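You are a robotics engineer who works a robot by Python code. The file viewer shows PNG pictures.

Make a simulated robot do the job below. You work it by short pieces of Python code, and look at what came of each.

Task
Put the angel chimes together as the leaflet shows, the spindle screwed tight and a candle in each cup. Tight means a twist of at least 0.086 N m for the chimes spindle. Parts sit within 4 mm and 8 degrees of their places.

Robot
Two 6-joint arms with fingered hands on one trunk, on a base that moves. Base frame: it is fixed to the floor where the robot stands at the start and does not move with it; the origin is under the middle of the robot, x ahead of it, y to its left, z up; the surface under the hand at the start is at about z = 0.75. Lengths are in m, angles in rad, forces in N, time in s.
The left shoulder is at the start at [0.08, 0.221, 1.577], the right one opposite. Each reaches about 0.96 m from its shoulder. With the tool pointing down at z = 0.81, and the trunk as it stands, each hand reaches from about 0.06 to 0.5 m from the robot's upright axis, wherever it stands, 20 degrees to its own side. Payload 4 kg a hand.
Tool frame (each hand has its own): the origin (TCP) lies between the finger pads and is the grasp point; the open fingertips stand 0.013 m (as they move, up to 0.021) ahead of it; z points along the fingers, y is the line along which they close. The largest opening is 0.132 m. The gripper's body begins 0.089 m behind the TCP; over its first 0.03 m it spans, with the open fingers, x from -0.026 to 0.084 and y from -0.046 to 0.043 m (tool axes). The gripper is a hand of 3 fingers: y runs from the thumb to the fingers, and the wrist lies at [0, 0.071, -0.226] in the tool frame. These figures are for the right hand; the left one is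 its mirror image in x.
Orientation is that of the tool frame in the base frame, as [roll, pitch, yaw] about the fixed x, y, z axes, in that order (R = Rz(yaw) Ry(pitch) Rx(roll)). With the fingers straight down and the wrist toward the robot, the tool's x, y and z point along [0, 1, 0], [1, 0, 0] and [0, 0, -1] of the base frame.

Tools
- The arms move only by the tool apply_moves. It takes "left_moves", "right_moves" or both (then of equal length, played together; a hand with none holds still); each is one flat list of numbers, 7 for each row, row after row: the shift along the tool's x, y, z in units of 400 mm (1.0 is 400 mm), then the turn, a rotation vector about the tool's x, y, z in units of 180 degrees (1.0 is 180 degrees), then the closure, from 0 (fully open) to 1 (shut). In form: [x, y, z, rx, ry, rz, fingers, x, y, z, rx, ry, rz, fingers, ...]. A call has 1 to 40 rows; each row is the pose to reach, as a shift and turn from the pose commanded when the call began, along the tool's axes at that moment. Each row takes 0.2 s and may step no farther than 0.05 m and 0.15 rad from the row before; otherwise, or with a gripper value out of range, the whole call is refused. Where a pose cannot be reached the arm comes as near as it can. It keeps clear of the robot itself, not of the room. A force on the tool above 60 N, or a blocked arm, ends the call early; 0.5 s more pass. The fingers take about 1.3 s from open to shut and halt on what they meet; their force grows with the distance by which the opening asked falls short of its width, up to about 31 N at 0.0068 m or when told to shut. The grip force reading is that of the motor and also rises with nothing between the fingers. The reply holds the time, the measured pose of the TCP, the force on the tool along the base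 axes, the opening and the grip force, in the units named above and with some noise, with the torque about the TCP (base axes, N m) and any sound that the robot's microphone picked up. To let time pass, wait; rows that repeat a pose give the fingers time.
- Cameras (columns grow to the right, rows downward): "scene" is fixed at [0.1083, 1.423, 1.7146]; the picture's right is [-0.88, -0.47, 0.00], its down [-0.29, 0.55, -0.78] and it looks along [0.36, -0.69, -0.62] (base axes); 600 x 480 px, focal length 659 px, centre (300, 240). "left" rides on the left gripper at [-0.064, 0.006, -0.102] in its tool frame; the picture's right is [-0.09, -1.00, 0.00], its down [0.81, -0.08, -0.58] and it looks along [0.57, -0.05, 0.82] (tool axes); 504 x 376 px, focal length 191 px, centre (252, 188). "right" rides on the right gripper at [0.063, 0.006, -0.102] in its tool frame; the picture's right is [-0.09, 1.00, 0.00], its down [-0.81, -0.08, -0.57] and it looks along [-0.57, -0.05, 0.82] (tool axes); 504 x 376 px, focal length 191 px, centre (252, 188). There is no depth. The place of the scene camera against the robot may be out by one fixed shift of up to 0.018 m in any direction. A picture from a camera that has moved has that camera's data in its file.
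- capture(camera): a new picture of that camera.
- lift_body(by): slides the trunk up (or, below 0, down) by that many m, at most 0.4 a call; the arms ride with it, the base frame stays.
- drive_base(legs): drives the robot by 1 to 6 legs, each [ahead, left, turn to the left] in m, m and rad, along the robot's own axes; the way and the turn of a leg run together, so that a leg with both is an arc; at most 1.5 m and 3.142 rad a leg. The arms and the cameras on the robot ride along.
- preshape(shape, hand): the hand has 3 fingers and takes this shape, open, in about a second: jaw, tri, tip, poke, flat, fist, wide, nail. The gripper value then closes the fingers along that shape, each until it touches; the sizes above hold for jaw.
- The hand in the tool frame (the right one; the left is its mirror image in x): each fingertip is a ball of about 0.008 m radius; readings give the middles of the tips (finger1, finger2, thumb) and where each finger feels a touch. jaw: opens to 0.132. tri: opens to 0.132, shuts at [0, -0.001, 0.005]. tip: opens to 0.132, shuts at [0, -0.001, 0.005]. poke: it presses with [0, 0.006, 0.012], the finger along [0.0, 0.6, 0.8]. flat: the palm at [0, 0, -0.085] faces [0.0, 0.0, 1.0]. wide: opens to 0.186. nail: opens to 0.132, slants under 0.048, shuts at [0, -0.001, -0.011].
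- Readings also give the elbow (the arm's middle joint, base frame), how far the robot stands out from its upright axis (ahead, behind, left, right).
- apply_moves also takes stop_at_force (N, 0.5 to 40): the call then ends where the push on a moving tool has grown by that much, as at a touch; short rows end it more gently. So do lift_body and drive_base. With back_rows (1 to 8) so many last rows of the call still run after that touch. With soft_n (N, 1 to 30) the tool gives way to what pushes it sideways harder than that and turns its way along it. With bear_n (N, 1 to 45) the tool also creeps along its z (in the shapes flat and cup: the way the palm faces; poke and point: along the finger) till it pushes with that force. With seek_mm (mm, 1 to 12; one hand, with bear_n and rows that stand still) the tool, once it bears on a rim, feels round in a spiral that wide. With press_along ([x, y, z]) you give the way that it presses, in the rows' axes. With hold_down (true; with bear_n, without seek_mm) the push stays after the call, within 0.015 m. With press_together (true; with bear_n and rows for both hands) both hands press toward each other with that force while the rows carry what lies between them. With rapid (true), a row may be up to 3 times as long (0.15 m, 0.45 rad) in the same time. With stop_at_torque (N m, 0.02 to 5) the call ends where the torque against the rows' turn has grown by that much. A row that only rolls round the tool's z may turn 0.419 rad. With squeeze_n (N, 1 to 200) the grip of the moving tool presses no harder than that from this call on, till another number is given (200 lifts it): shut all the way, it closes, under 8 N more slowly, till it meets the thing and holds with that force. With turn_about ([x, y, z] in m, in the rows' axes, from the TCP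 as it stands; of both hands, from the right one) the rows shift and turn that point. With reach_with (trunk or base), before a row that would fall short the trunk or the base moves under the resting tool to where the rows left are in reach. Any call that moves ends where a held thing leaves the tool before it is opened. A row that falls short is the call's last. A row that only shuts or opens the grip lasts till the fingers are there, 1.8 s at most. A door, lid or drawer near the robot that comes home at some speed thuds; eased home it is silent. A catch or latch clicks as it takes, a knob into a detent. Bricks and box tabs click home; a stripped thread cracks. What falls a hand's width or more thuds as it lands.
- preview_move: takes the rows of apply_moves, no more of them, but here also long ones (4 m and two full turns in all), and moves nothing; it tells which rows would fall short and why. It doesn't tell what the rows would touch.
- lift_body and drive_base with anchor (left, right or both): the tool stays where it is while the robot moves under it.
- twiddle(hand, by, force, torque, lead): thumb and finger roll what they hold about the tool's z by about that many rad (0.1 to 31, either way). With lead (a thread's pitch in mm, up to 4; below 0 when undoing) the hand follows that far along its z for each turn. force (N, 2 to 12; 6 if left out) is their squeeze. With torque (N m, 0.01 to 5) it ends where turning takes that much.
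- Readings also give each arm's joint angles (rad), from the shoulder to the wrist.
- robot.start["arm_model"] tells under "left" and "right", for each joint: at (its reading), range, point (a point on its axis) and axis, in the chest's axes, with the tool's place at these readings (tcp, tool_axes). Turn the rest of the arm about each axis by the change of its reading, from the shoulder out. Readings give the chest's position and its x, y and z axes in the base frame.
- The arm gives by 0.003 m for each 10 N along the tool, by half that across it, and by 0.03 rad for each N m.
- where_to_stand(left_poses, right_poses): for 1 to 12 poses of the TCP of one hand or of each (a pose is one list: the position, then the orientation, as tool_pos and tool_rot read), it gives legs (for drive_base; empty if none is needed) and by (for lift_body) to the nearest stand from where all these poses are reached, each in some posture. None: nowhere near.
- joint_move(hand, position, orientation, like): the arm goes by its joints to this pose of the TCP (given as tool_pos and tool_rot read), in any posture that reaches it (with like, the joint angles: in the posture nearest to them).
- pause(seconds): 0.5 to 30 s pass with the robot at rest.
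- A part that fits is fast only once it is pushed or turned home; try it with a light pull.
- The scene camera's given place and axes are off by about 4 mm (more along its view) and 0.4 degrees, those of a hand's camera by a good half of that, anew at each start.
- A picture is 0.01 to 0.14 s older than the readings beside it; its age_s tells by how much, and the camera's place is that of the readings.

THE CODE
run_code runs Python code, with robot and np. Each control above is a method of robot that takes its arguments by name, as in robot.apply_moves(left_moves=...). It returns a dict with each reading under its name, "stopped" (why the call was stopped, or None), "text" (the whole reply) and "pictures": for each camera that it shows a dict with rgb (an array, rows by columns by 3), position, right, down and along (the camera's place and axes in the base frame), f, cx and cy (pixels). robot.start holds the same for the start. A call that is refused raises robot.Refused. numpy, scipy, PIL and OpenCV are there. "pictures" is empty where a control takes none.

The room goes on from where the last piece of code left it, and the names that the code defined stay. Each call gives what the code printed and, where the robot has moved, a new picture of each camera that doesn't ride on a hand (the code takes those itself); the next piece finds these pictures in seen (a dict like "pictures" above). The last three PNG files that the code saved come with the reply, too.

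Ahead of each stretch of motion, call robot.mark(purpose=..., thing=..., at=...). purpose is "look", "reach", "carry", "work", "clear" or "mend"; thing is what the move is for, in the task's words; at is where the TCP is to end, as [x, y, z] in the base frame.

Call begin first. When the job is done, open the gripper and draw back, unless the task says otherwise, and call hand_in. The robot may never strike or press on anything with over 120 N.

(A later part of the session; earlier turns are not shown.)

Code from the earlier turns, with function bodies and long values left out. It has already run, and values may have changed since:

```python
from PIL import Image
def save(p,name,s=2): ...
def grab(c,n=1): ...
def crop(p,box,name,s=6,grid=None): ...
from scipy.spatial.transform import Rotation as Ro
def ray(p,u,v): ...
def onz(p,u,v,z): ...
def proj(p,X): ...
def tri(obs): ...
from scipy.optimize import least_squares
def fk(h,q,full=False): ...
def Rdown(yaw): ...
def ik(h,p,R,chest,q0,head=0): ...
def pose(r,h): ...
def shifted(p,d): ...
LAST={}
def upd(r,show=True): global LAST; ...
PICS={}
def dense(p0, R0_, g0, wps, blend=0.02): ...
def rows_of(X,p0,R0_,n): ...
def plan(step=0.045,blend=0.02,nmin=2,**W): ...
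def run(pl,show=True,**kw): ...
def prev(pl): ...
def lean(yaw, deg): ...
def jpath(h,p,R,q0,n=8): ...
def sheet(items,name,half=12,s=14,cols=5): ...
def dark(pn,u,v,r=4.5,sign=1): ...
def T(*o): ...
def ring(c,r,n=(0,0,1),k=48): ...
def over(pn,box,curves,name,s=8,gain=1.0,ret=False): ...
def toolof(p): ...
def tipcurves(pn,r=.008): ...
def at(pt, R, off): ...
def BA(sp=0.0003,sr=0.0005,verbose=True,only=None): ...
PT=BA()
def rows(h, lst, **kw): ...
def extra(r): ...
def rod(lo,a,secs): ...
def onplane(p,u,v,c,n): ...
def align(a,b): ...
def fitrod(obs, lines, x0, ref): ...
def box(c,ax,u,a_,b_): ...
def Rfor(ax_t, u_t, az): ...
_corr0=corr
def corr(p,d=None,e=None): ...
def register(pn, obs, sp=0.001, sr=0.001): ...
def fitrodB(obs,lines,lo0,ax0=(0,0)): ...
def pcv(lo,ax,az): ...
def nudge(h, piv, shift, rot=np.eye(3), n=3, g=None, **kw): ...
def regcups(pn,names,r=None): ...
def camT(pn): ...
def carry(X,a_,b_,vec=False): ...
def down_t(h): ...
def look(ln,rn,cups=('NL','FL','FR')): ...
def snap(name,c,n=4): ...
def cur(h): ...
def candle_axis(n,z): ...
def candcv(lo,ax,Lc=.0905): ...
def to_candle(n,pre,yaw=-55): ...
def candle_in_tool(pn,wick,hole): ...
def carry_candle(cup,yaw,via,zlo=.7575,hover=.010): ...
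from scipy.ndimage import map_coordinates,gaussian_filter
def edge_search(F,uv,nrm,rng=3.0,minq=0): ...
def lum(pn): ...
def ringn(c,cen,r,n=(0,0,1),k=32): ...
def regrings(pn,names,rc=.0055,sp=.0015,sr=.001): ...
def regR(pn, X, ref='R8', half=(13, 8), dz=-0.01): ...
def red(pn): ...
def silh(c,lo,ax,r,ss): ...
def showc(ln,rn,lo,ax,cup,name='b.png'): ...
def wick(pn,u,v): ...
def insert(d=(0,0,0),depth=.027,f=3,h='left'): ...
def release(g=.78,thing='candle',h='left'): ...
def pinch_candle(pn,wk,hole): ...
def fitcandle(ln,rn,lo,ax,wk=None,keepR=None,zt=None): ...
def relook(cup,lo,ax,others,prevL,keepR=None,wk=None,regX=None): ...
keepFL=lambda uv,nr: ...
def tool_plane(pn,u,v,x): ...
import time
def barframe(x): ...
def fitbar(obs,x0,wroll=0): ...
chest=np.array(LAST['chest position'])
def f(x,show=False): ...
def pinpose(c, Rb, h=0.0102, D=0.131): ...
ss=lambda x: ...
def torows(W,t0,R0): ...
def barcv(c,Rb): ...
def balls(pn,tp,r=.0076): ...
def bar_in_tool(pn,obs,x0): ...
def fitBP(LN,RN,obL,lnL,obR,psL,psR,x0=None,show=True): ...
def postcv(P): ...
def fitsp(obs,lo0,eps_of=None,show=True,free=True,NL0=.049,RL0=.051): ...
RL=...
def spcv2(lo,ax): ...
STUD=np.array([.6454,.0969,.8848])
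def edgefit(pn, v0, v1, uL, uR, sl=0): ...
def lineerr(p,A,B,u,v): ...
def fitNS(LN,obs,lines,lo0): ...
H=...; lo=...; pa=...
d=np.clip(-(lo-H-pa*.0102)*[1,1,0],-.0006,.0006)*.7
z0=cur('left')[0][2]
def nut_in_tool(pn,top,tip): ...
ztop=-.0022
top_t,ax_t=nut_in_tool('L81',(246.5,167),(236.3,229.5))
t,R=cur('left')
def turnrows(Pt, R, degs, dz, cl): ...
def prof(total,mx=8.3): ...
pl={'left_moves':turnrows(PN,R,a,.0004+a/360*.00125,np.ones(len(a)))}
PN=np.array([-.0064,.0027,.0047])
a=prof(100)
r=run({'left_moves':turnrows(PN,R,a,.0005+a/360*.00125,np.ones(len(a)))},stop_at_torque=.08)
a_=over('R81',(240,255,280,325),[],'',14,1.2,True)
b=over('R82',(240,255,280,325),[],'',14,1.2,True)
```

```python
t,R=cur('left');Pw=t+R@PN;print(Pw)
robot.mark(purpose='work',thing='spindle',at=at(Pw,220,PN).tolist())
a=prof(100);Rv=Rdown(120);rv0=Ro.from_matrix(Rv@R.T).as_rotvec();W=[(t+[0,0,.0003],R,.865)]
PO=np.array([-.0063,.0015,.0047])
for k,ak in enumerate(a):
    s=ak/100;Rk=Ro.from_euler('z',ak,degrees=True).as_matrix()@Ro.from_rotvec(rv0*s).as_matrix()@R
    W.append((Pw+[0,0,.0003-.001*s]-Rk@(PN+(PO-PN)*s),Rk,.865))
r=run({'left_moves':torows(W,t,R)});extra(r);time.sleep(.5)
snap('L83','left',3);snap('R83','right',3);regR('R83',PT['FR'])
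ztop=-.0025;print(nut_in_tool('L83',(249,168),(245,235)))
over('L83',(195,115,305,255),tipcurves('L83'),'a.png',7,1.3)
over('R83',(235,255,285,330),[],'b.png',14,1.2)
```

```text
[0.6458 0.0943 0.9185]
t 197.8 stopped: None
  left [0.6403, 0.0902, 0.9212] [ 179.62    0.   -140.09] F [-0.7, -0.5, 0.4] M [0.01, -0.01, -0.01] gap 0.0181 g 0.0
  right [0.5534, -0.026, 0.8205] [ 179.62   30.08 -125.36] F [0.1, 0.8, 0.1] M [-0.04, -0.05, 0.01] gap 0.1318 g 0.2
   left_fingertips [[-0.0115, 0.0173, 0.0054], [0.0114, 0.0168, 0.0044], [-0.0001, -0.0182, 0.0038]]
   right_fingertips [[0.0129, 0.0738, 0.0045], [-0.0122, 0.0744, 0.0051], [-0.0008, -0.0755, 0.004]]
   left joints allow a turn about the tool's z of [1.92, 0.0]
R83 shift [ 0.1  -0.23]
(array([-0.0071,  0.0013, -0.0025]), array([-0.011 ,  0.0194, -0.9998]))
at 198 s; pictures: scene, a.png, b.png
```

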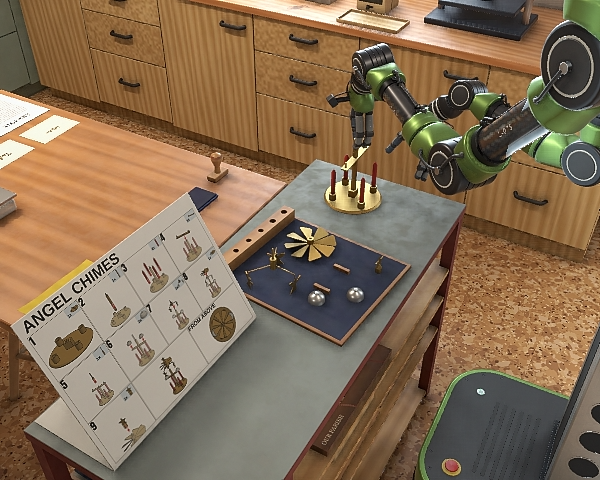

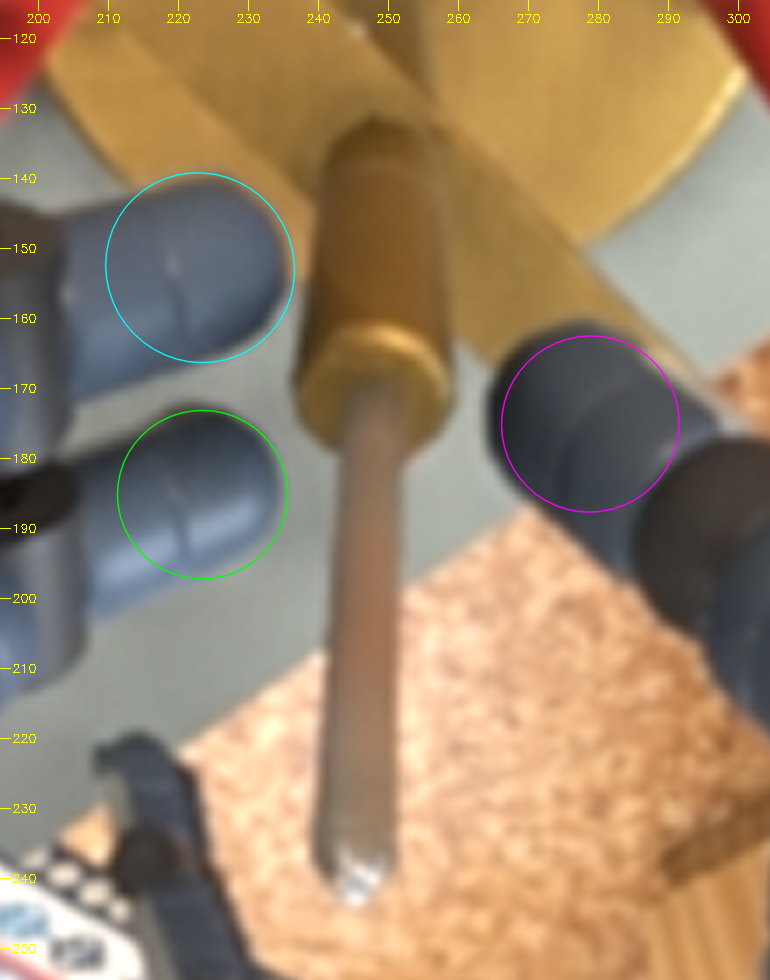

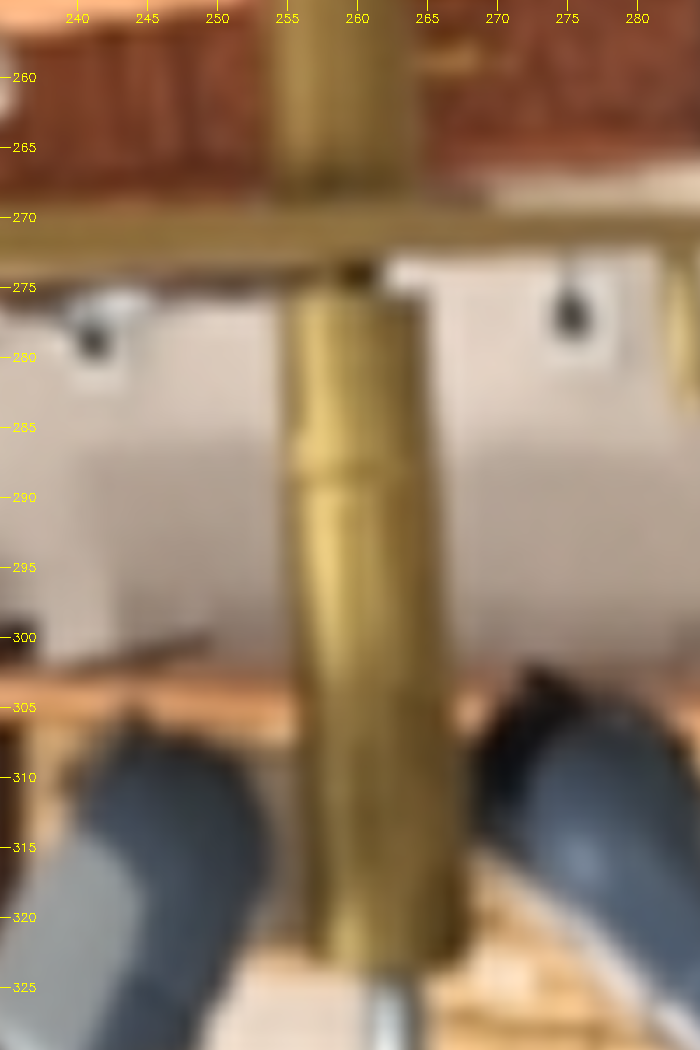

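```python
ztop=-.004;print(nut_in_tool('L83',(247.7,171),(245.3,241.5)))
def zrows(a,dz,cl,dy=None):
    return np.array([[0,0,z/.4,0,0,ak/180,c_] for ak,z,c_ in zip(a,dz,cl)])
def nutgap(pn):
    # row of the nut's lower edge and of its seam in the right camera
    A=PICS[pn]['rgb'].astype(float);return A
robot.mark(purpose='work',thing='spindle',at=at(Pw,120,PN).tolist())
r=rows('left',[([0,0,0],1.0)],squeeze_n=8);extra(r)
a=prof(100,14)
try:
    r=run({'left_moves':zrows(a,a/360*.00125,np.ones(len(a)))},turn_about=PN.tolist(),stop_at_torque=.08);extra(r);time.sleep(.6)
except robot.Refused as e: print('refused',e)
snap('L84','left',3);snap('R84','right',3);regR('R84',PT['FR'])
over('L84',(195,115,305,255),tipcurves('L84'),'a.png',7,1.3)
a_=over('R83',(240,255,280,330),[],'',14,1.2,True);b=over('R84',(240,255,280,330),[],'',14,1.2,True);Image.fromarray(np.hstack([a_,b])).save('b.png')
```

```text
(array([-0.0059,  0.002 , -0.004 ]), array([ 0.    ,  0.0012, -1.    ]))
t 199.0 stopped: None
  left [0.6404, 0.0903, 0.9209] [ 179.62    0.   -140.09] F [-0.5, 0.0, 0.0] M [0.01, 0.03, 0.0] gap 0.0053 g 8.7
  right [0.5535, -0.026, 0.8205] [ 179.62   30.08 -125.36] F [-0.2, 0.2, 0.5] M [-0.01, 0.0, 0.01] gap 0.1318 g 0.1
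   left_mean force [-0.12, 0.17, 0.23]
   left_fingertips [[-0.0123, 0.0144, 0.0059], [0.0121, 0.0056, 0.0041], [-0.0001, -0.011, 0.004]]
   left_touch [[-0.008, 0.0084, 0.0059], None, [-0.0019, -0.0042, 0.0044]]
   right_mean force [0.12, -0.08, 0.19]
   right_fingertips [[0.0129, 0.0738, 0.0045], [-0.0122, 0.0744, 0.0051], [-0.0008, -0.0755, 0.004]]
   left joints allow a turn about the tool's z of [1.92, 0.0]
t 201.3 stopped: None
  left [0.639, 0.1004, 0.92] [-179.91   -0.11  120.09] F [0.2, -0.3, 0.5] M [0.03, -0.04, 0.04] gap 0.0048 g 8.0
  right [0.5534, -0.0261, 0.8205] [ 179.62   30.08 -125.36] F [0.1, 0.4, -0.4] M [0.0, 0.0, -0.02] gap 0.1318 g 0.1
   left_fingertips [[-0.012, 0.0124, 0.0045], [0.0117, 0.0024, 0.0027], [-0.0003, -0.0095, 0.0037]]
   left_touch [[-0.0074, 0.0092, 0.0047], None, [-0.0016, -0.0043, 0.0045]]
   right_fingertips [[0.0129, 0.0738, 0.0045], [-0.0122, 0.0744, 0.0051], [-0.0008, -0.0755, 0.004]]
   left joints allow a turn about the tool's z of [0.175, -1.745]
R84 shift [ 0.19 -0.11]
at 201 s; pictures: scene, a.png, b.png
```

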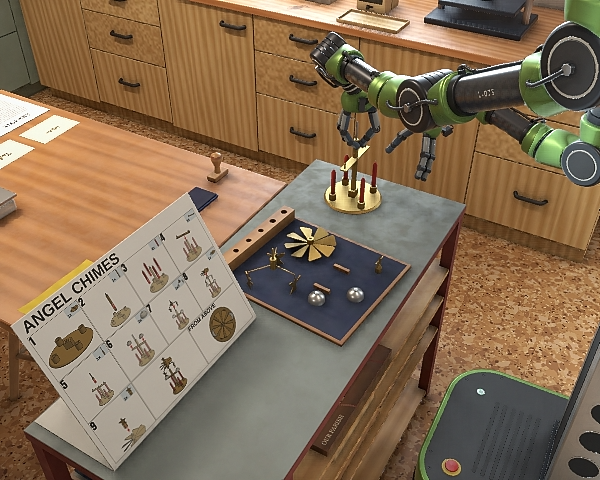

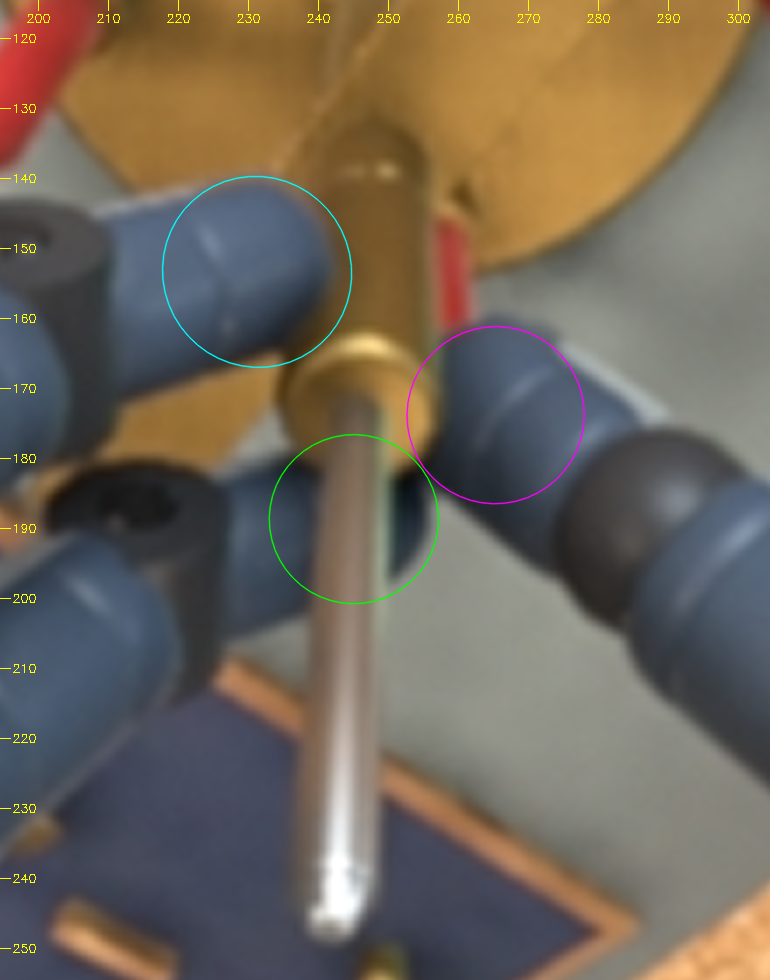

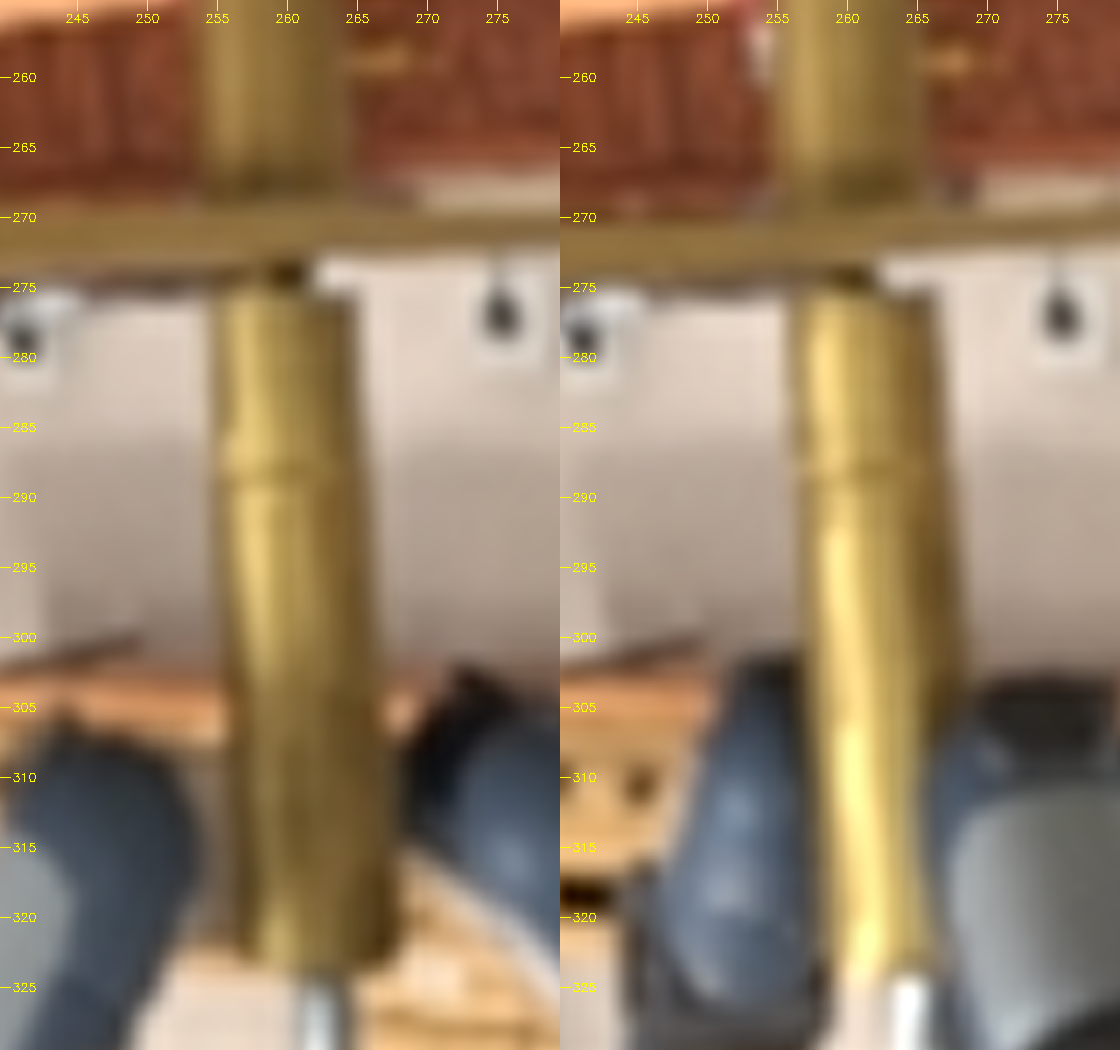

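```python
def nutgap(pn):
    A=PICS[pn]['rgb'].astype(float);B=A[...,2]
    E=edgefit(pn,277,286,254.5,265,.06) if False else None
    prof_=B[277:285,250:272].mean(0);bg=B[277:285,268:272].mean();fg=prof_[10:13].min()
    k=np.argmax((prof_>(bg+fg)/2)&(np.arange(22)>11));ur=250+k-1+((bg+fg)/2-prof_[k-1])/(prof_[k]-prof_[k-1])
    cols=np.arange(ur-2.6,ur-1.3,.25);vv=np.arange(270.5,278.6,.25)
    G=map_coordinates(B,np.meshgrid(vv,cols,indexing='ij'),order=1).mean(1);lo_=(G[0]+G[-1])/2
    gap=((G-lo_).clip(0).sum()*.25)/(B[274:276,267:270].mean()-lo_)
    # seam and bar
    uc=ur-5.3;vv=np.arange(283,293,.1);S=map_coordinates(A[...,:2].mean(2),np.meshgrid(vv,np.arange(uc-2.5,uc+3,.5),indexing='ij'),order=3).mean(1);S=S-np.polyval(np.polyfit(vv,S,2),vv);seam=vv[15:-15][S[15:-15].argmin()]
    vv=np.arange(270.5,275,.1);Q=map_coordinates(B,np.meshgrid(vv,np.arange(267,272,.5),indexing='ij'),order=3).mean(1);bar=vv[np.argmax(Q>(Q[0]+Q.max())/2)]
    print(pn,'right edge %.2f gap %.2f seam %.1f bar %.1f seam-bar %.1f'%(ur,gap,seam,bar,seam-bar));return gap
for k in ['R81','R82','R83','R84']: nutgap(k)
```

```text
R81 right edge 264.87 gap 2.33 seam 289.1 bar 273.1 seam-bar 16.0
R82 right edge 264.59 gap 1.91 seam 288.3 bar 273.1 seam-bar 15.2
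R83 right edge 265.26 gap 2.65 seam 288.5 bar 273.0 seam-bar 15.5
R84 right edge 267.19 gap 2.51 seam 288.4 bar 272.6 seam-bar 15.8
at 201 s; pictures: none, as the robot has not moved
```

```python
PN_last=PN.copy();PN=np.array([-.0053,.0027,.0047]);ANG=100;push_last=0;NS=2
def back(ang,piv,rise,g_=.865):
    a=prof(-ang,16);return run({'left_moves':zrows(np.r_[0,a],np.r_[0,-rise*np.ones(len(a))],np.full(len(a)+1,g_))},turn_about=piv.tolist(),show=False)
def stroke(ang,push,sq=8,tq=.08,pitch=.0008):
    a=prof(ang,14)
    r=run({'left_moves':zrows([0],[0],[1.0])},squeeze_n=sq,show=False);f0=r.get('left_mean force')
    r=run({'left_moves':zrows(a,np.minimum(1,a/25)*push+a/360*pitch,np.ones(len(a)))},turn_about=PN.tolist(),stop_at_torque=tq,show=False)
    print(' t',r['time'],'grip F',f0,'| end yaw',np.degrees(r['left_tool_rot'][2]).round(1),'z',r['left_tool_pos'][2],'F',r['left_ft_force'],'M',r['left_moment'],r['stopped'],r.get('heard'));return r
ims=[]
for i in range(3):
    robot.mark(purpose='work',thing='spindle',at=at(Pw,220,PN).tolist())
    back(ANG,PN_last,push_last);time.sleep(.3)
    n='Rs%d'%NS;snap(n,'right',4);regR(n,PT['FR']);nutgap(n);ims.append(over(n,(245,262,277,330),[],'',12,1.2,True))
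    robot.mark(purpose='work',thing='spindle',at=at(Pw,120,PN).tolist())
    r=stroke(ANG,.0007);PN_last=PN;push_last=.0007;NS+=1
    if r['stopped']: break
time.sleep(.3);n='Rs%de'%NS;snap(n,'right',4);regR(n,PT['FR']);nutgap(n);ims.append(over(n,(245,262,277,330),[],'',12,1.2,True))
Image.fromarray(np.hstack(ims)).save('b.png');snap('L85','left',3);over('L85',(195,115,305,255),tipcurves('L85'),'a.png',6,1.3)
```

```text
Rs2 shift [ 0.09 -0.12]
Rs2 right edge 265.29 gap 2.23 seam 288.1 bar 273.0 seam-bar 15.1
 t 207.8 grip F [-0.03, 0.19, 0.25] | end yaw 119.9 z 0.9199 F [1.2, 0.6, 0.1] M [-0.03, -0.06, 0.04] None None
Rs3 shift [ 0.09 -0.23]
Rs3 right edge 265.33 gap 2.16 seam 288.0 bar 273.0 seam-bar 15.0
 t 214.6 grip F [-0.19, 0.16, 0.23] | end yaw 120.3 z 0.9191 F [0.2, -1.2, 0.2] M [-0.02, 0.01, 0.02] None None
Rs4 shift [ 0.13 -0.12]
Rs4 right edge 265.27 gap 1.91 seam 288.0 bar 273.1 seam-bar 14.9
 t 221.4 grip F [0.24, 0.22, 0.2] | end yaw 120.0 z 0.9195 F [0.0, 0.5, 0.6] M [-0.03, -0.04, 0.04] None None
Rs5e shift [ 0.17 -0.15]
Rs5e right edge 266.99 gap 1.79 seam 288.0 bar 273.0 seam-bar 15.0
at 221 s; pictures: scene, b.png, a.png
```

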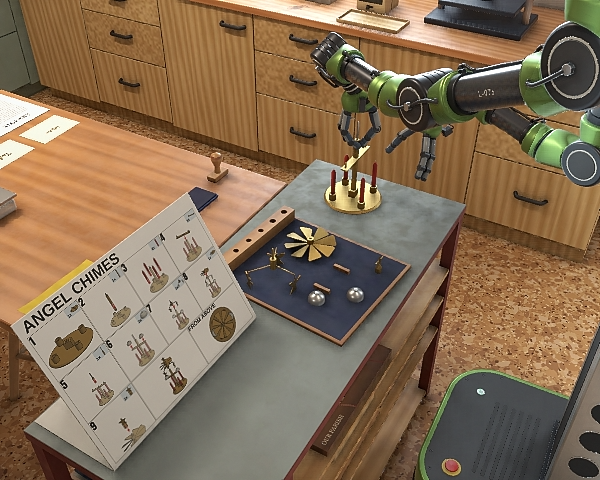

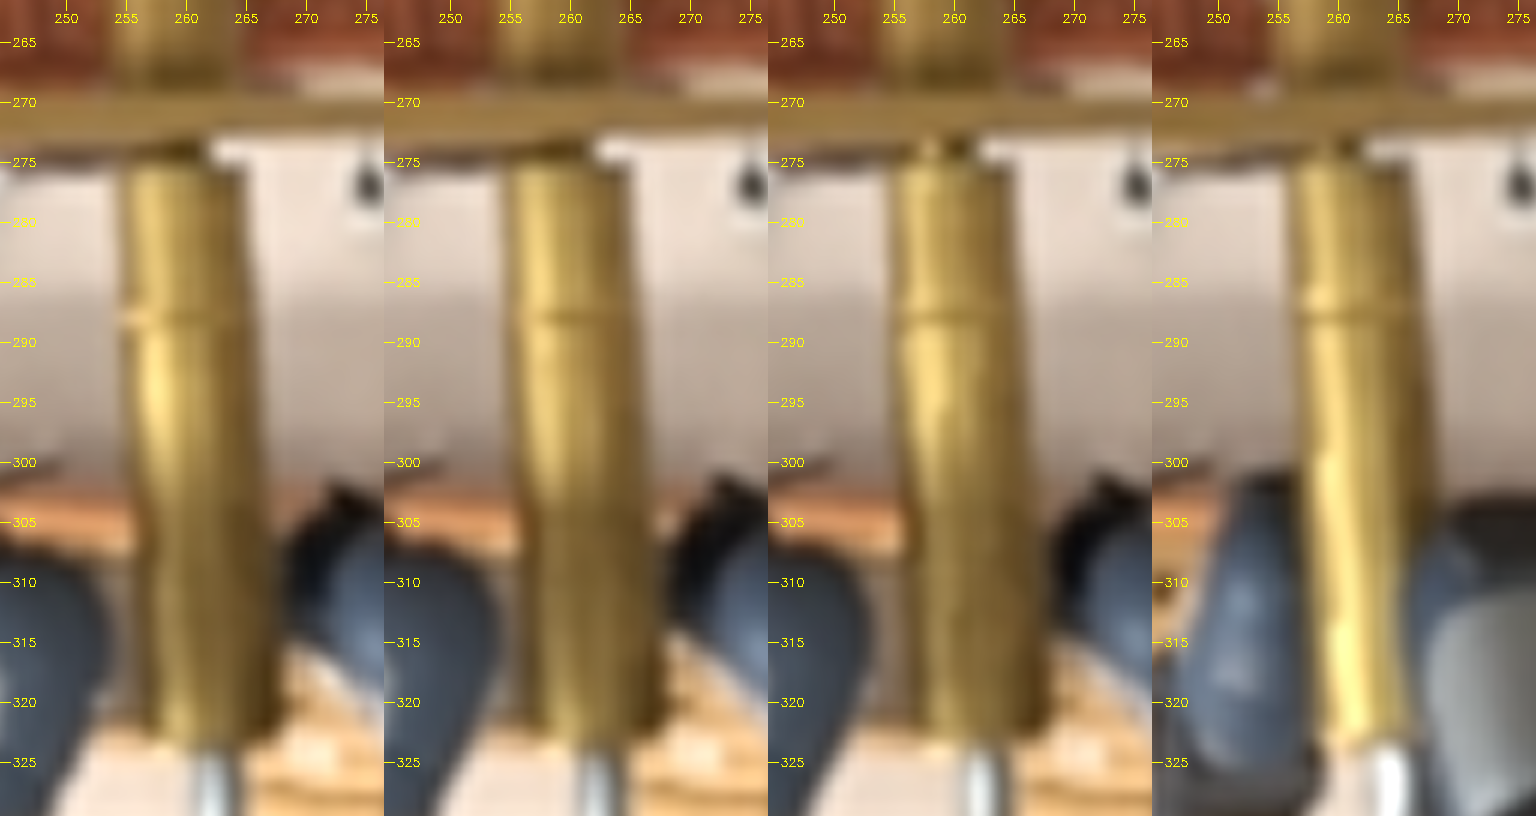

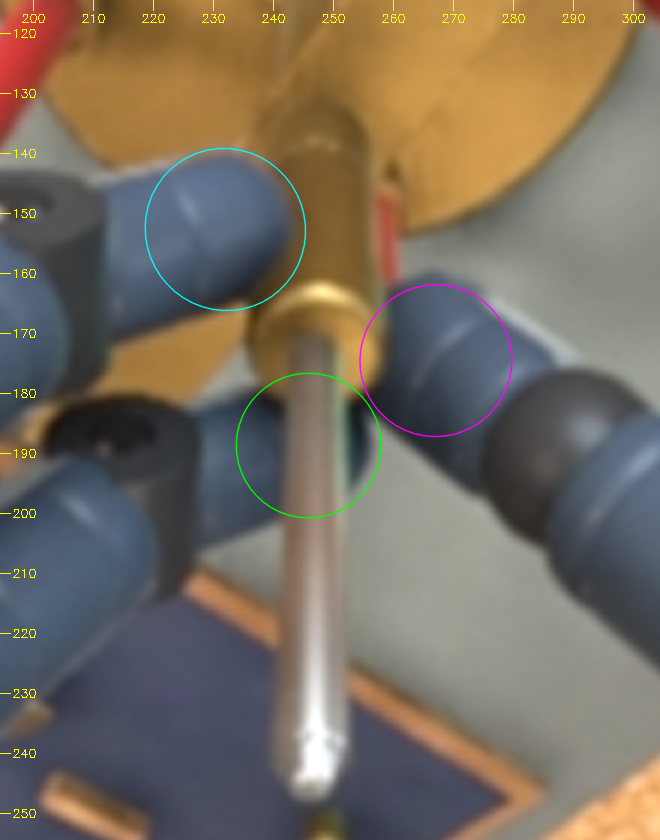

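```python
ims=[]
for i in range(6):
    robot.mark(purpose='work',thing='spindle',at=at(Pw,220,PN).tolist())
    back(ANG,PN_last,push_last);time.sleep(.3)
    n='Rs%d'%NS;snap(n,'right',4);regR(n,PT['FR']);gp=nutgap(n);ims.append(over(n,(247,264,275,330),[],'',8,1.2,True))
    robot.mark(purpose='work',thing='spindle',at=at(Pw,120,PN).tolist())
    r=stroke(ANG,.0007,tq=.06);NS+=1
    if r['stopped'] or gp<.55: break
time.sleep(.3);n='Rs%de'%NS;snap(n,'right',4);regR(n,PT['FR']);nutgap(n);ims.append(over(n,(247,264,275,330),[],'',8,1.2,True))
Image.fromarray(np.hstack(ims)).save('b.png');snap('L86','left',3);over('L86',(195,115,305,255),tipcurves('L86'),'a.png',6,1.3)
```

```text
Rs5 shift [ 0.18 -0.12]
Rs5 right edge 265.43 gap 1.80 seam 288.0 bar 273.1 seam-bar 14.9
 t 228.0 grip F [-0.06, 0.12, 0.27] | end yaw 120.0 z 0.9177 F [0.6, 0.4, 0.0] M [-0.03, -0.01, -0.02] None None
Rs6 shift [ 0.11 -0.14]
Rs6 right edge 265.34 gap 0.13 seam 287.3 bar 273.0 seam-bar 14.3
 t 234.4 grip F [0.23, 0.02, 0.33] | end yaw 120.0 z 0.9178 F [0.2, -0.3, 1.6] M [0.0, -0.04, 0.02] None None
Rs7e shift [ 0.18 -0.13]
Rs7e right edge 266.44 gap 0.17 seam 287.1 bar 273.1 seam-bar 14.0
at 234 s; pictures: scene, b.png, a.png
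```

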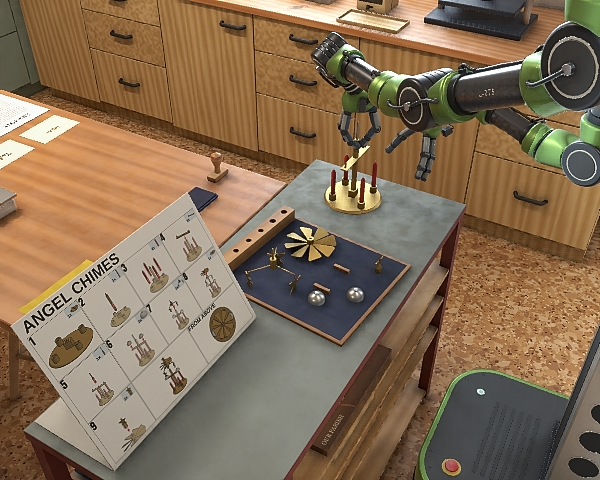

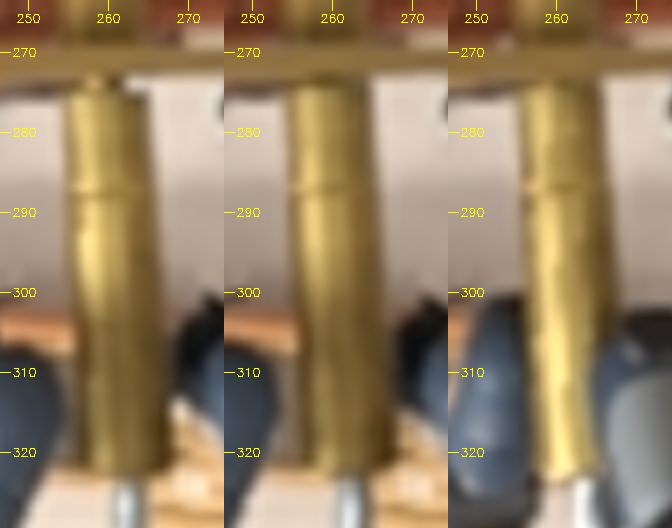

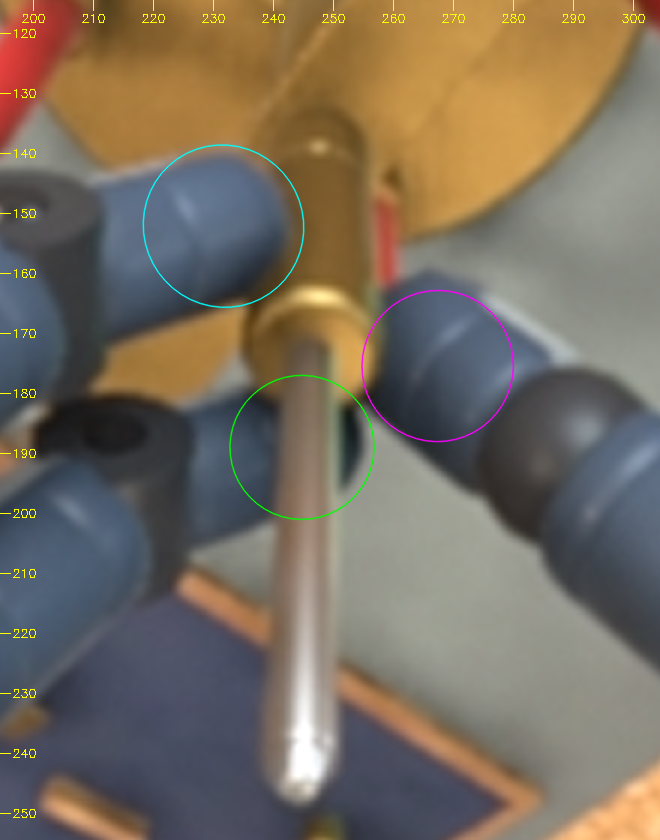

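```python
ims=[]
for i in range(4):
    robot.mark(purpose='work',thing='spindle',at=at(Pw,220,PN).tolist())
    back(ANG,PN_last,push_last);time.sleep(.3)
    n='Rs%d'%NS;snap(n,'right',4);regR(n,PT['FR']);gp=nutgap(n);ims.append(over(n,(247,264,275,330),[],'',10,1.2,True))
    robot.mark(purpose='work',thing='spindle',at=at(Pw,120,PN).tolist())
    r=stroke(ANG,.0004,sq=10,tq=.05);NS+=1;push_last=.0004
    if r['stopped'] or r['left_moment'][2]>.065: break
time.sleep(.3);n='Rs%de'%NS;snap(n,'right',4);regR(n,PT['FR']);nutgap(n);ims.append(over(n,(247,264,275,330),[],'',10,1.2,True));extra(r)
Image.fromarray(np.hstack(ims)).save('b.png');snap('L87','left',3);over('L87',(195,115,305,255),tipcurves('L87'),'a.png',6,1.3)
a_=over('R83',(195,170,315,300),[],'',6,1.1,True);b=over(n,(195,170,315,300),[],'',6,1.1,True);Image.fromarray(np.hstack([a_,b])).save('c.png')
```

```text
Rs7 shift [ 0.17 -0.1 ]
Rs7 right edge 265.32 gap 0.22 seam 287.0 bar 273.1 seam-bar 13.9
 t 241.1 grip F [-0.18, 0.16, 0.17] | end yaw 119.9 z 0.9184 F [0.7, 0.3, 0.3] M [0.0, -0.1, 0.02] None None
Rs8 shift [ 0.08 -0.18]
Rs8 right edge 265.30 gap 0.10 seam 287.0 bar 273.0 seam-bar 14.0
 t 247.6 grip F [0.07, 0.02, 0.21] | end yaw 119.9 z 0.9167 F [0.9, -0.1, 1.0] M [0.04, -0.02, 0.01] None None
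Rs9 shift [ 0.05 -0.31]
Rs9 right edge 265.29 gap 0.07 seam 287.0 bar 272.9 seam-bar 14.1
 t 254.3 grip F [-0.07, -0.13, -0.06] | end yaw 120.2 z 0.9188 F [0.2, 0.1, 0.4] M [-0.01, -0.05, 0.02] None None
Rs10 shift [ 0.09 -0.25]
Rs10 right edge 265.28 gap 0.07 seam 286.5 bar 273.0 seam-bar 13.5
 t 261.0 grip F [0.19, 0.3, 0.13] | end yaw 120.0 z 0.9186 F [0.7, -0.1, 1.4] M [0.0, -0.07, 0.01] None None
Rs11e shift [ 0.18 -0.16]
Rs11e right edge 266.50 gap 0.02 seam 286.4 bar 273.0 seam-bar 13.4
   left_fingertips [[-0.0123, 0.0123, 0.0058], [0.0123, 0.0013, 0.0019], [0.0002, -0.0101, 0.0038]]
   left_touch [[-0.0089, 0.0079, 0.0057], None, [-0.0028, -0.0042, 0.0038]]
   right_fingertips [[0.0129, 0.0738, 0.0045], [-0.0122, 0.0744, 0.0051], [-0.0008, -0.0755, 0.004]]
   left joints allow a turn about the tool's z of [0.175, -1.745]
at 261 s; pictures: scene, b.png, a.png, c.png
```

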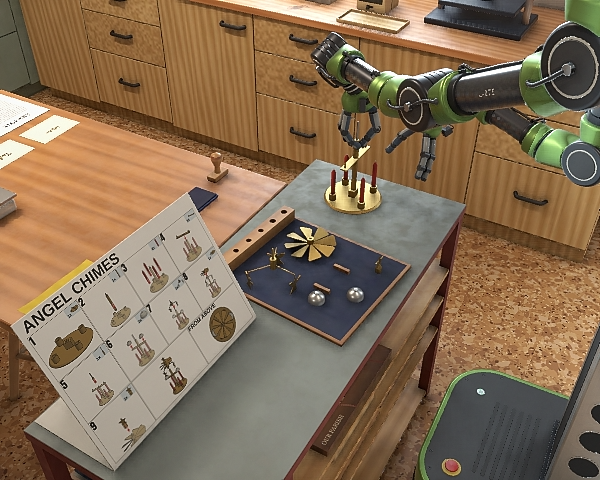

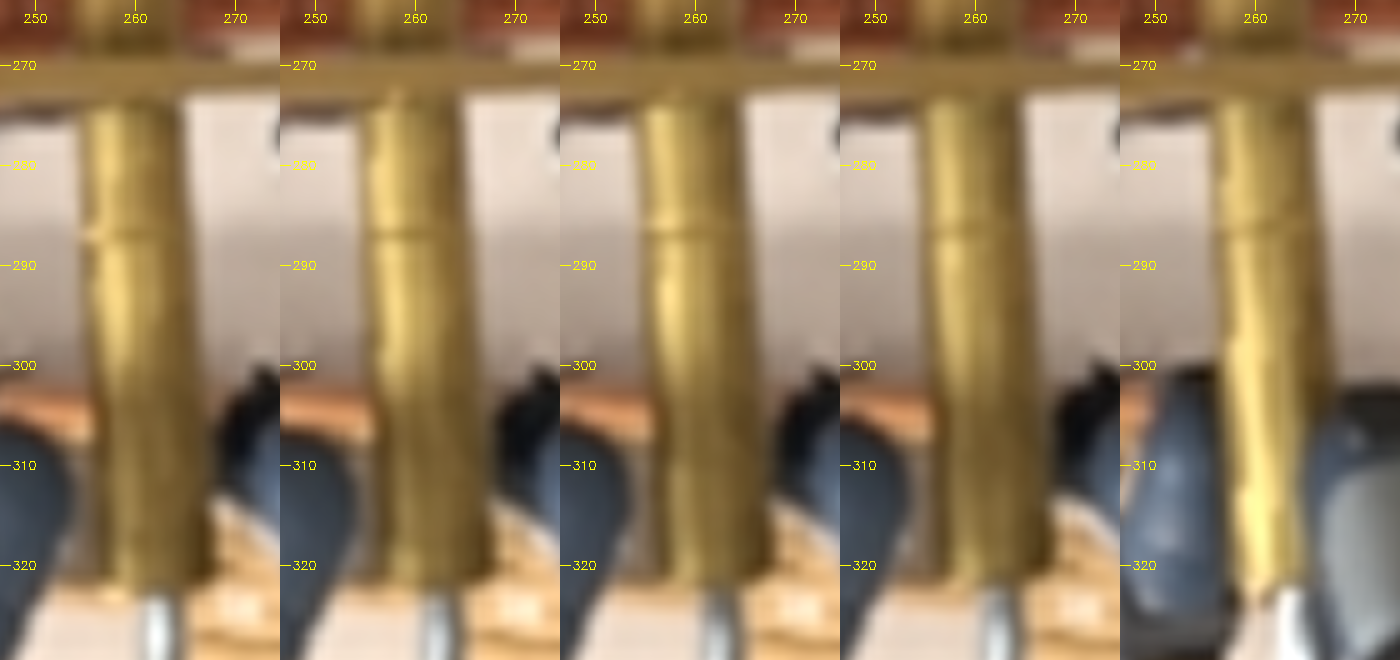

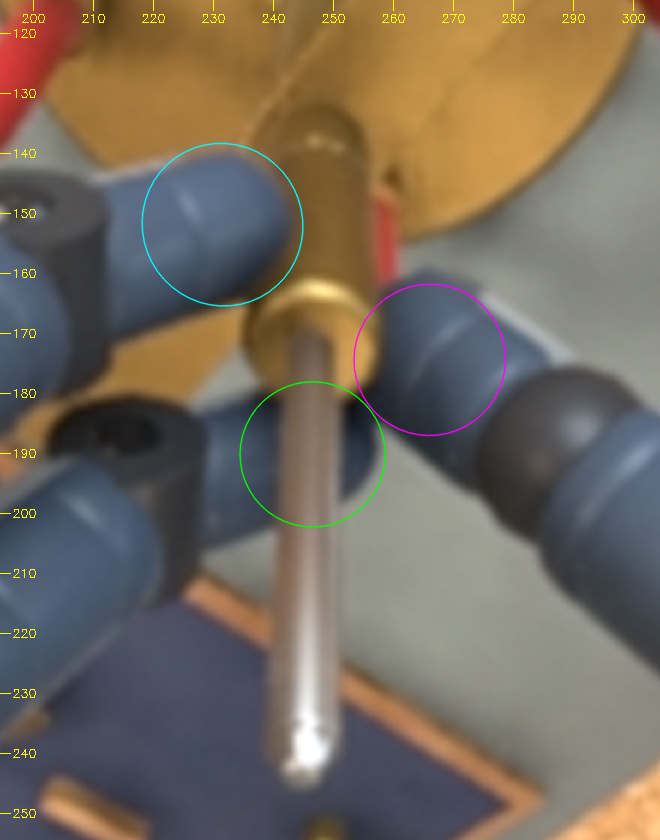

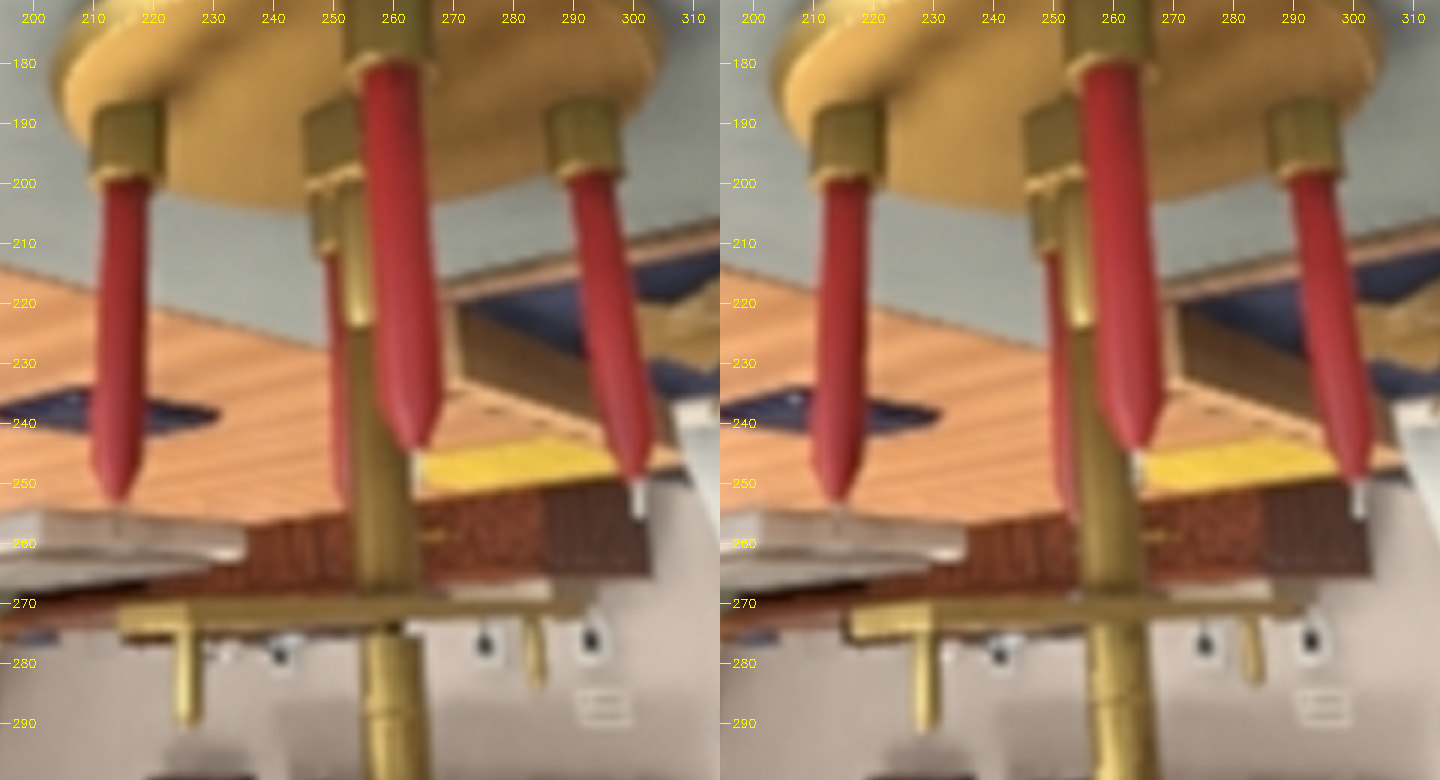

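```python
ims=[]
for i in range(3):
    robot.mark(purpose='work',thing='spindle',at=at(Pw,220,PN).tolist())
    back(ANG,PN_last,push_last);time.sleep(.3)
    n='Rs%d'%NS;snap(n,'right',4);regR(n,PT['FR']);gp=nutgap(n);ims.append(over(n,(247,264,275,330),[],'',10,1.2,True))
    robot.mark(purpose='work',thing='spindle',at=at(Pw,120,PN).tolist())
    r=stroke(ANG,.0003,sq=10,tq=.05);NS+=1;push_last=.0003
    if r['stopped'] or r['left_moment'][2]>.05: break
time.sleep(.3);n='Rs%de'%NS;snap(n,'right',4);regR(n,PT['FR']);nutgap(n);ims.append(over(n,(247,264,275,330),[],'',10,1.2,True));extra(r)
Image.fromarray(np.hstack(ims)).save('b.png');snap('L88','left',3);over('L88',(195,115,305,255),tipcurves('L88'),'a.png',6,1.3)
a_=over('R83',(195,170,315,300),[],'',6,1.1,True);b=over(n,(195,170,315,300),[],'',6,1.1,True);Image.fromarray(np.hstack([a_,b])).save('c.png')
```

```text
Rs11 shift [ 0.15 -0.14]
Rs11 right edge 265.36 gap 0.05 seam 286.3 bar 273.0 seam-bar 13.3
 t 268.0 grip F [-0.29, 0.07, -0.03] | end yaw 120.4 z 0.9177 F [-0.5, -0.5, -0.2] M [-0.02, -0.01, 0.06] stopped in row 9 (left hand): the torque grew by the amount asked; the commanded pose is now the measured one None
Rs12e shift [ 0.04 -0.27]
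Rs12e right edge 267.74 gap 0.12 seam 286.1 bar 272.3 seam-bar 13.8
   left_fingertips [[-0.0126, 0.0122, 0.0062], [0.0118, -0.0002, 0.002], [0.0001, -0.0106, 0.0031]]
   left_touch [[-0.0078, 0.0087, 0.0061], [0.0066, 0.0021, 0.0], [-0.001, -0.003, 0.0024]]
   right_fingertips [[0.0129, 0.0738, 0.0045], [-0.0122, 0.0744, 0.0051], [-0.0008, -0.0755, 0.004]]
   left joints allow a turn about the tool's z of [0.175, -1.745]
   stopped in row 9 (left hand) the torque grew by the amount asked; the commanded pose is now the measured one
at 268 s; pictures: scene, b.png, a.png, c.png
```

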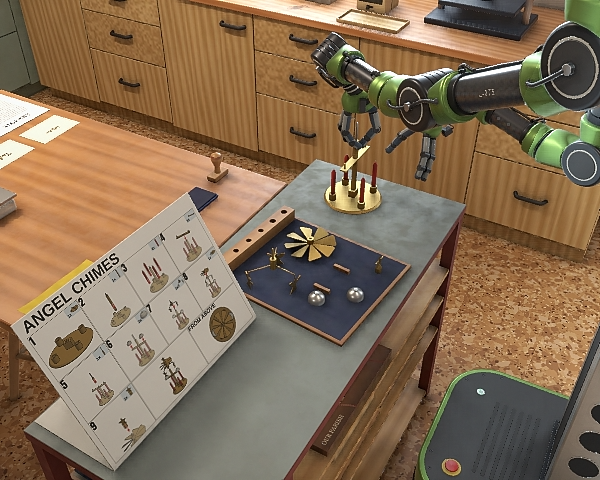

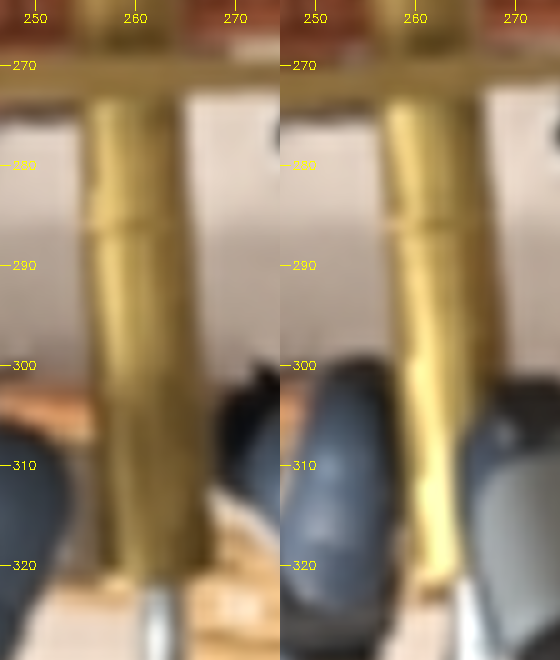

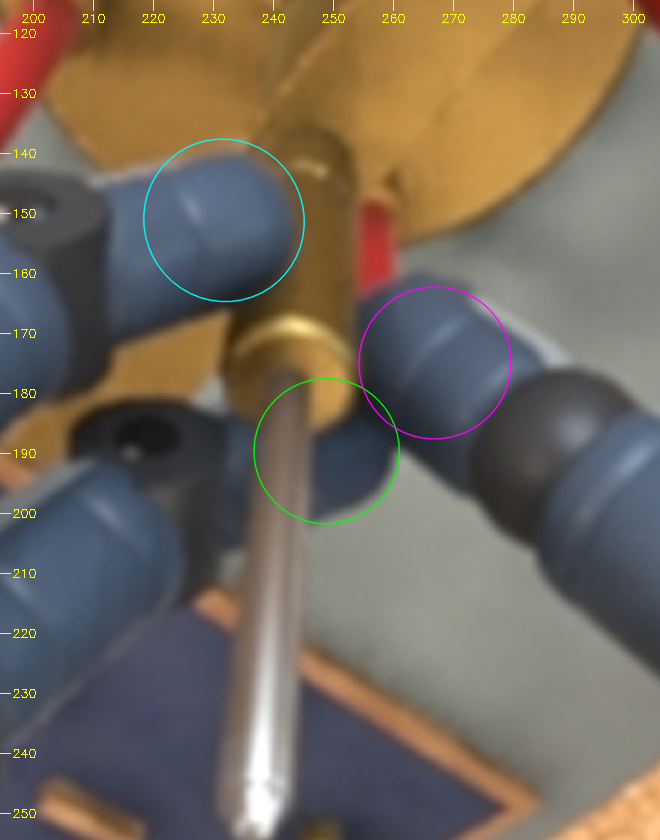

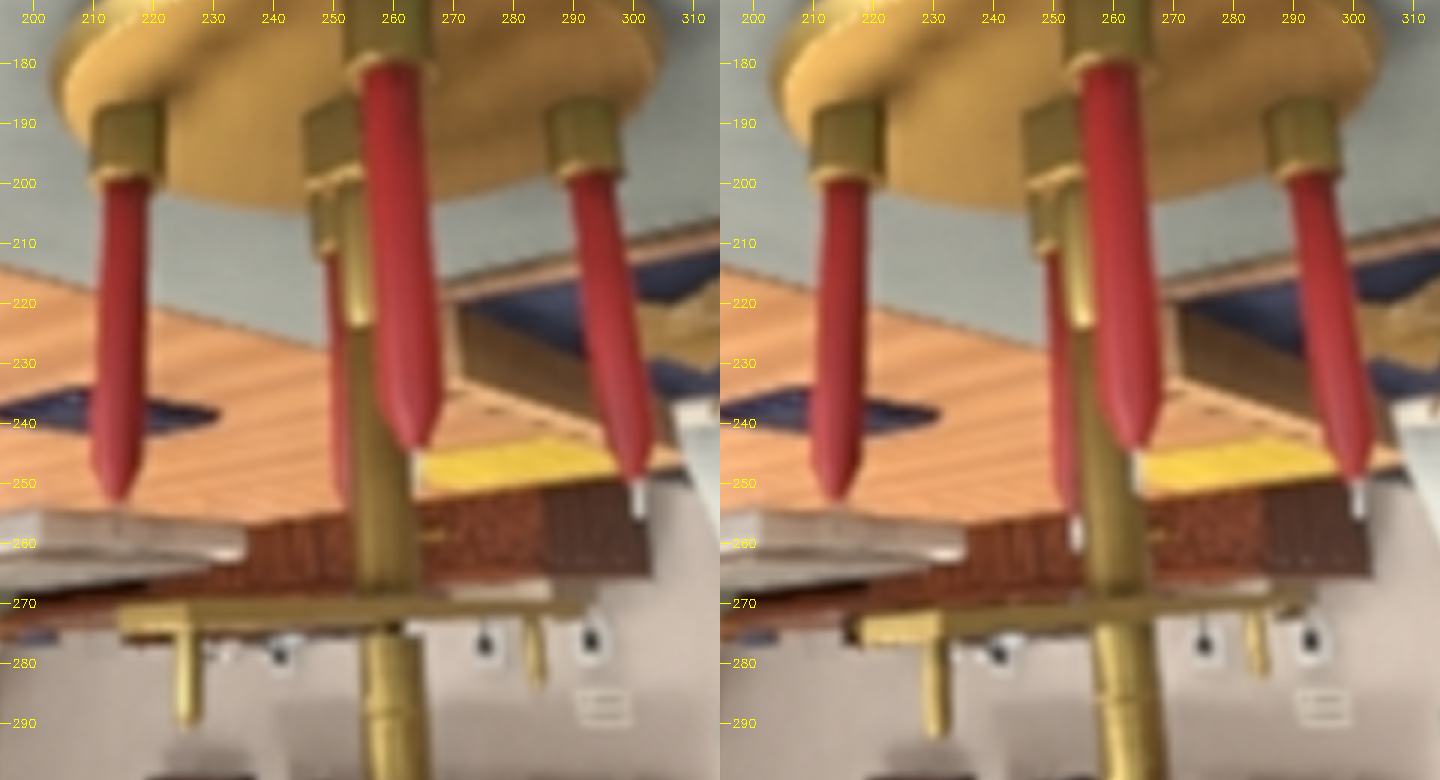

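```python
PW=np.array([-.0012,.004,.0045])
robot.mark(purpose='work',thing='spindle',at=cur('left')[0].tolist())
a=np.array([2,4,6,8.])
r=run({'left_moves':zrows(a,0*a,np.ones(4))},turn_about=PW.tolist(),stop_at_torque=.08);extra(r);time.sleep(.3)
n='Rt1';snap(n,'right',4);regR(n,PT['FR']);snap('L89','left',3)
a_=over('L88',(205,115,295,260),[],'',6,1.3,True);b=over('L89',(205,115,295,260),[],'',6,1.3,True);Image.fromarray(np.hstack([a_,b])).save('a.png')
a_=over('Rs12e',(195,170,315,300),[],'',6,1.1,True);b=over(n,(195,170,315,300),[],'',6,1.1,True);Image.fromarray(np.hstack([a_,b])).save('c.png')
```

```text
t 269.4 stopped: None
  left [0.6386, 0.0991, 0.9176] [-179.97   -0.11  112.53] F [1.0, -1.0, 1.0] M [-0.01, -0.05, 0.07] gap 0.0022 g 10.0
  right [0.5534, -0.0261, 0.8206] [ 179.62   30.08 -125.36] F [0.3, -0.8, 0.3] M [-0.04, 0.01, 0.0] gap 0.1318 g 0.1
   left_fingertips [[-0.0126, 0.0122, 0.0062], [0.0118, -0.0002, 0.002], [0.0003, -0.0092, 0.0034]]
   left_touch [[-0.0074, 0.0089, 0.0063], [0.0058, 0.0032, -0.0015], [0.0004, -0.003, 0.0025]]
   right_fingertips [[0.0129, 0.0738, 0.0045], [-0.0122, 0.0744, 0.0051], [-0.0008, -0.0755, 0.004]]
   left joints allow a turn about the tool's z of [0.175, -1.92]
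Rt1 shift [ 0.15 -0.11]
at 269 s; pictures: scene, a.png, c.png
```

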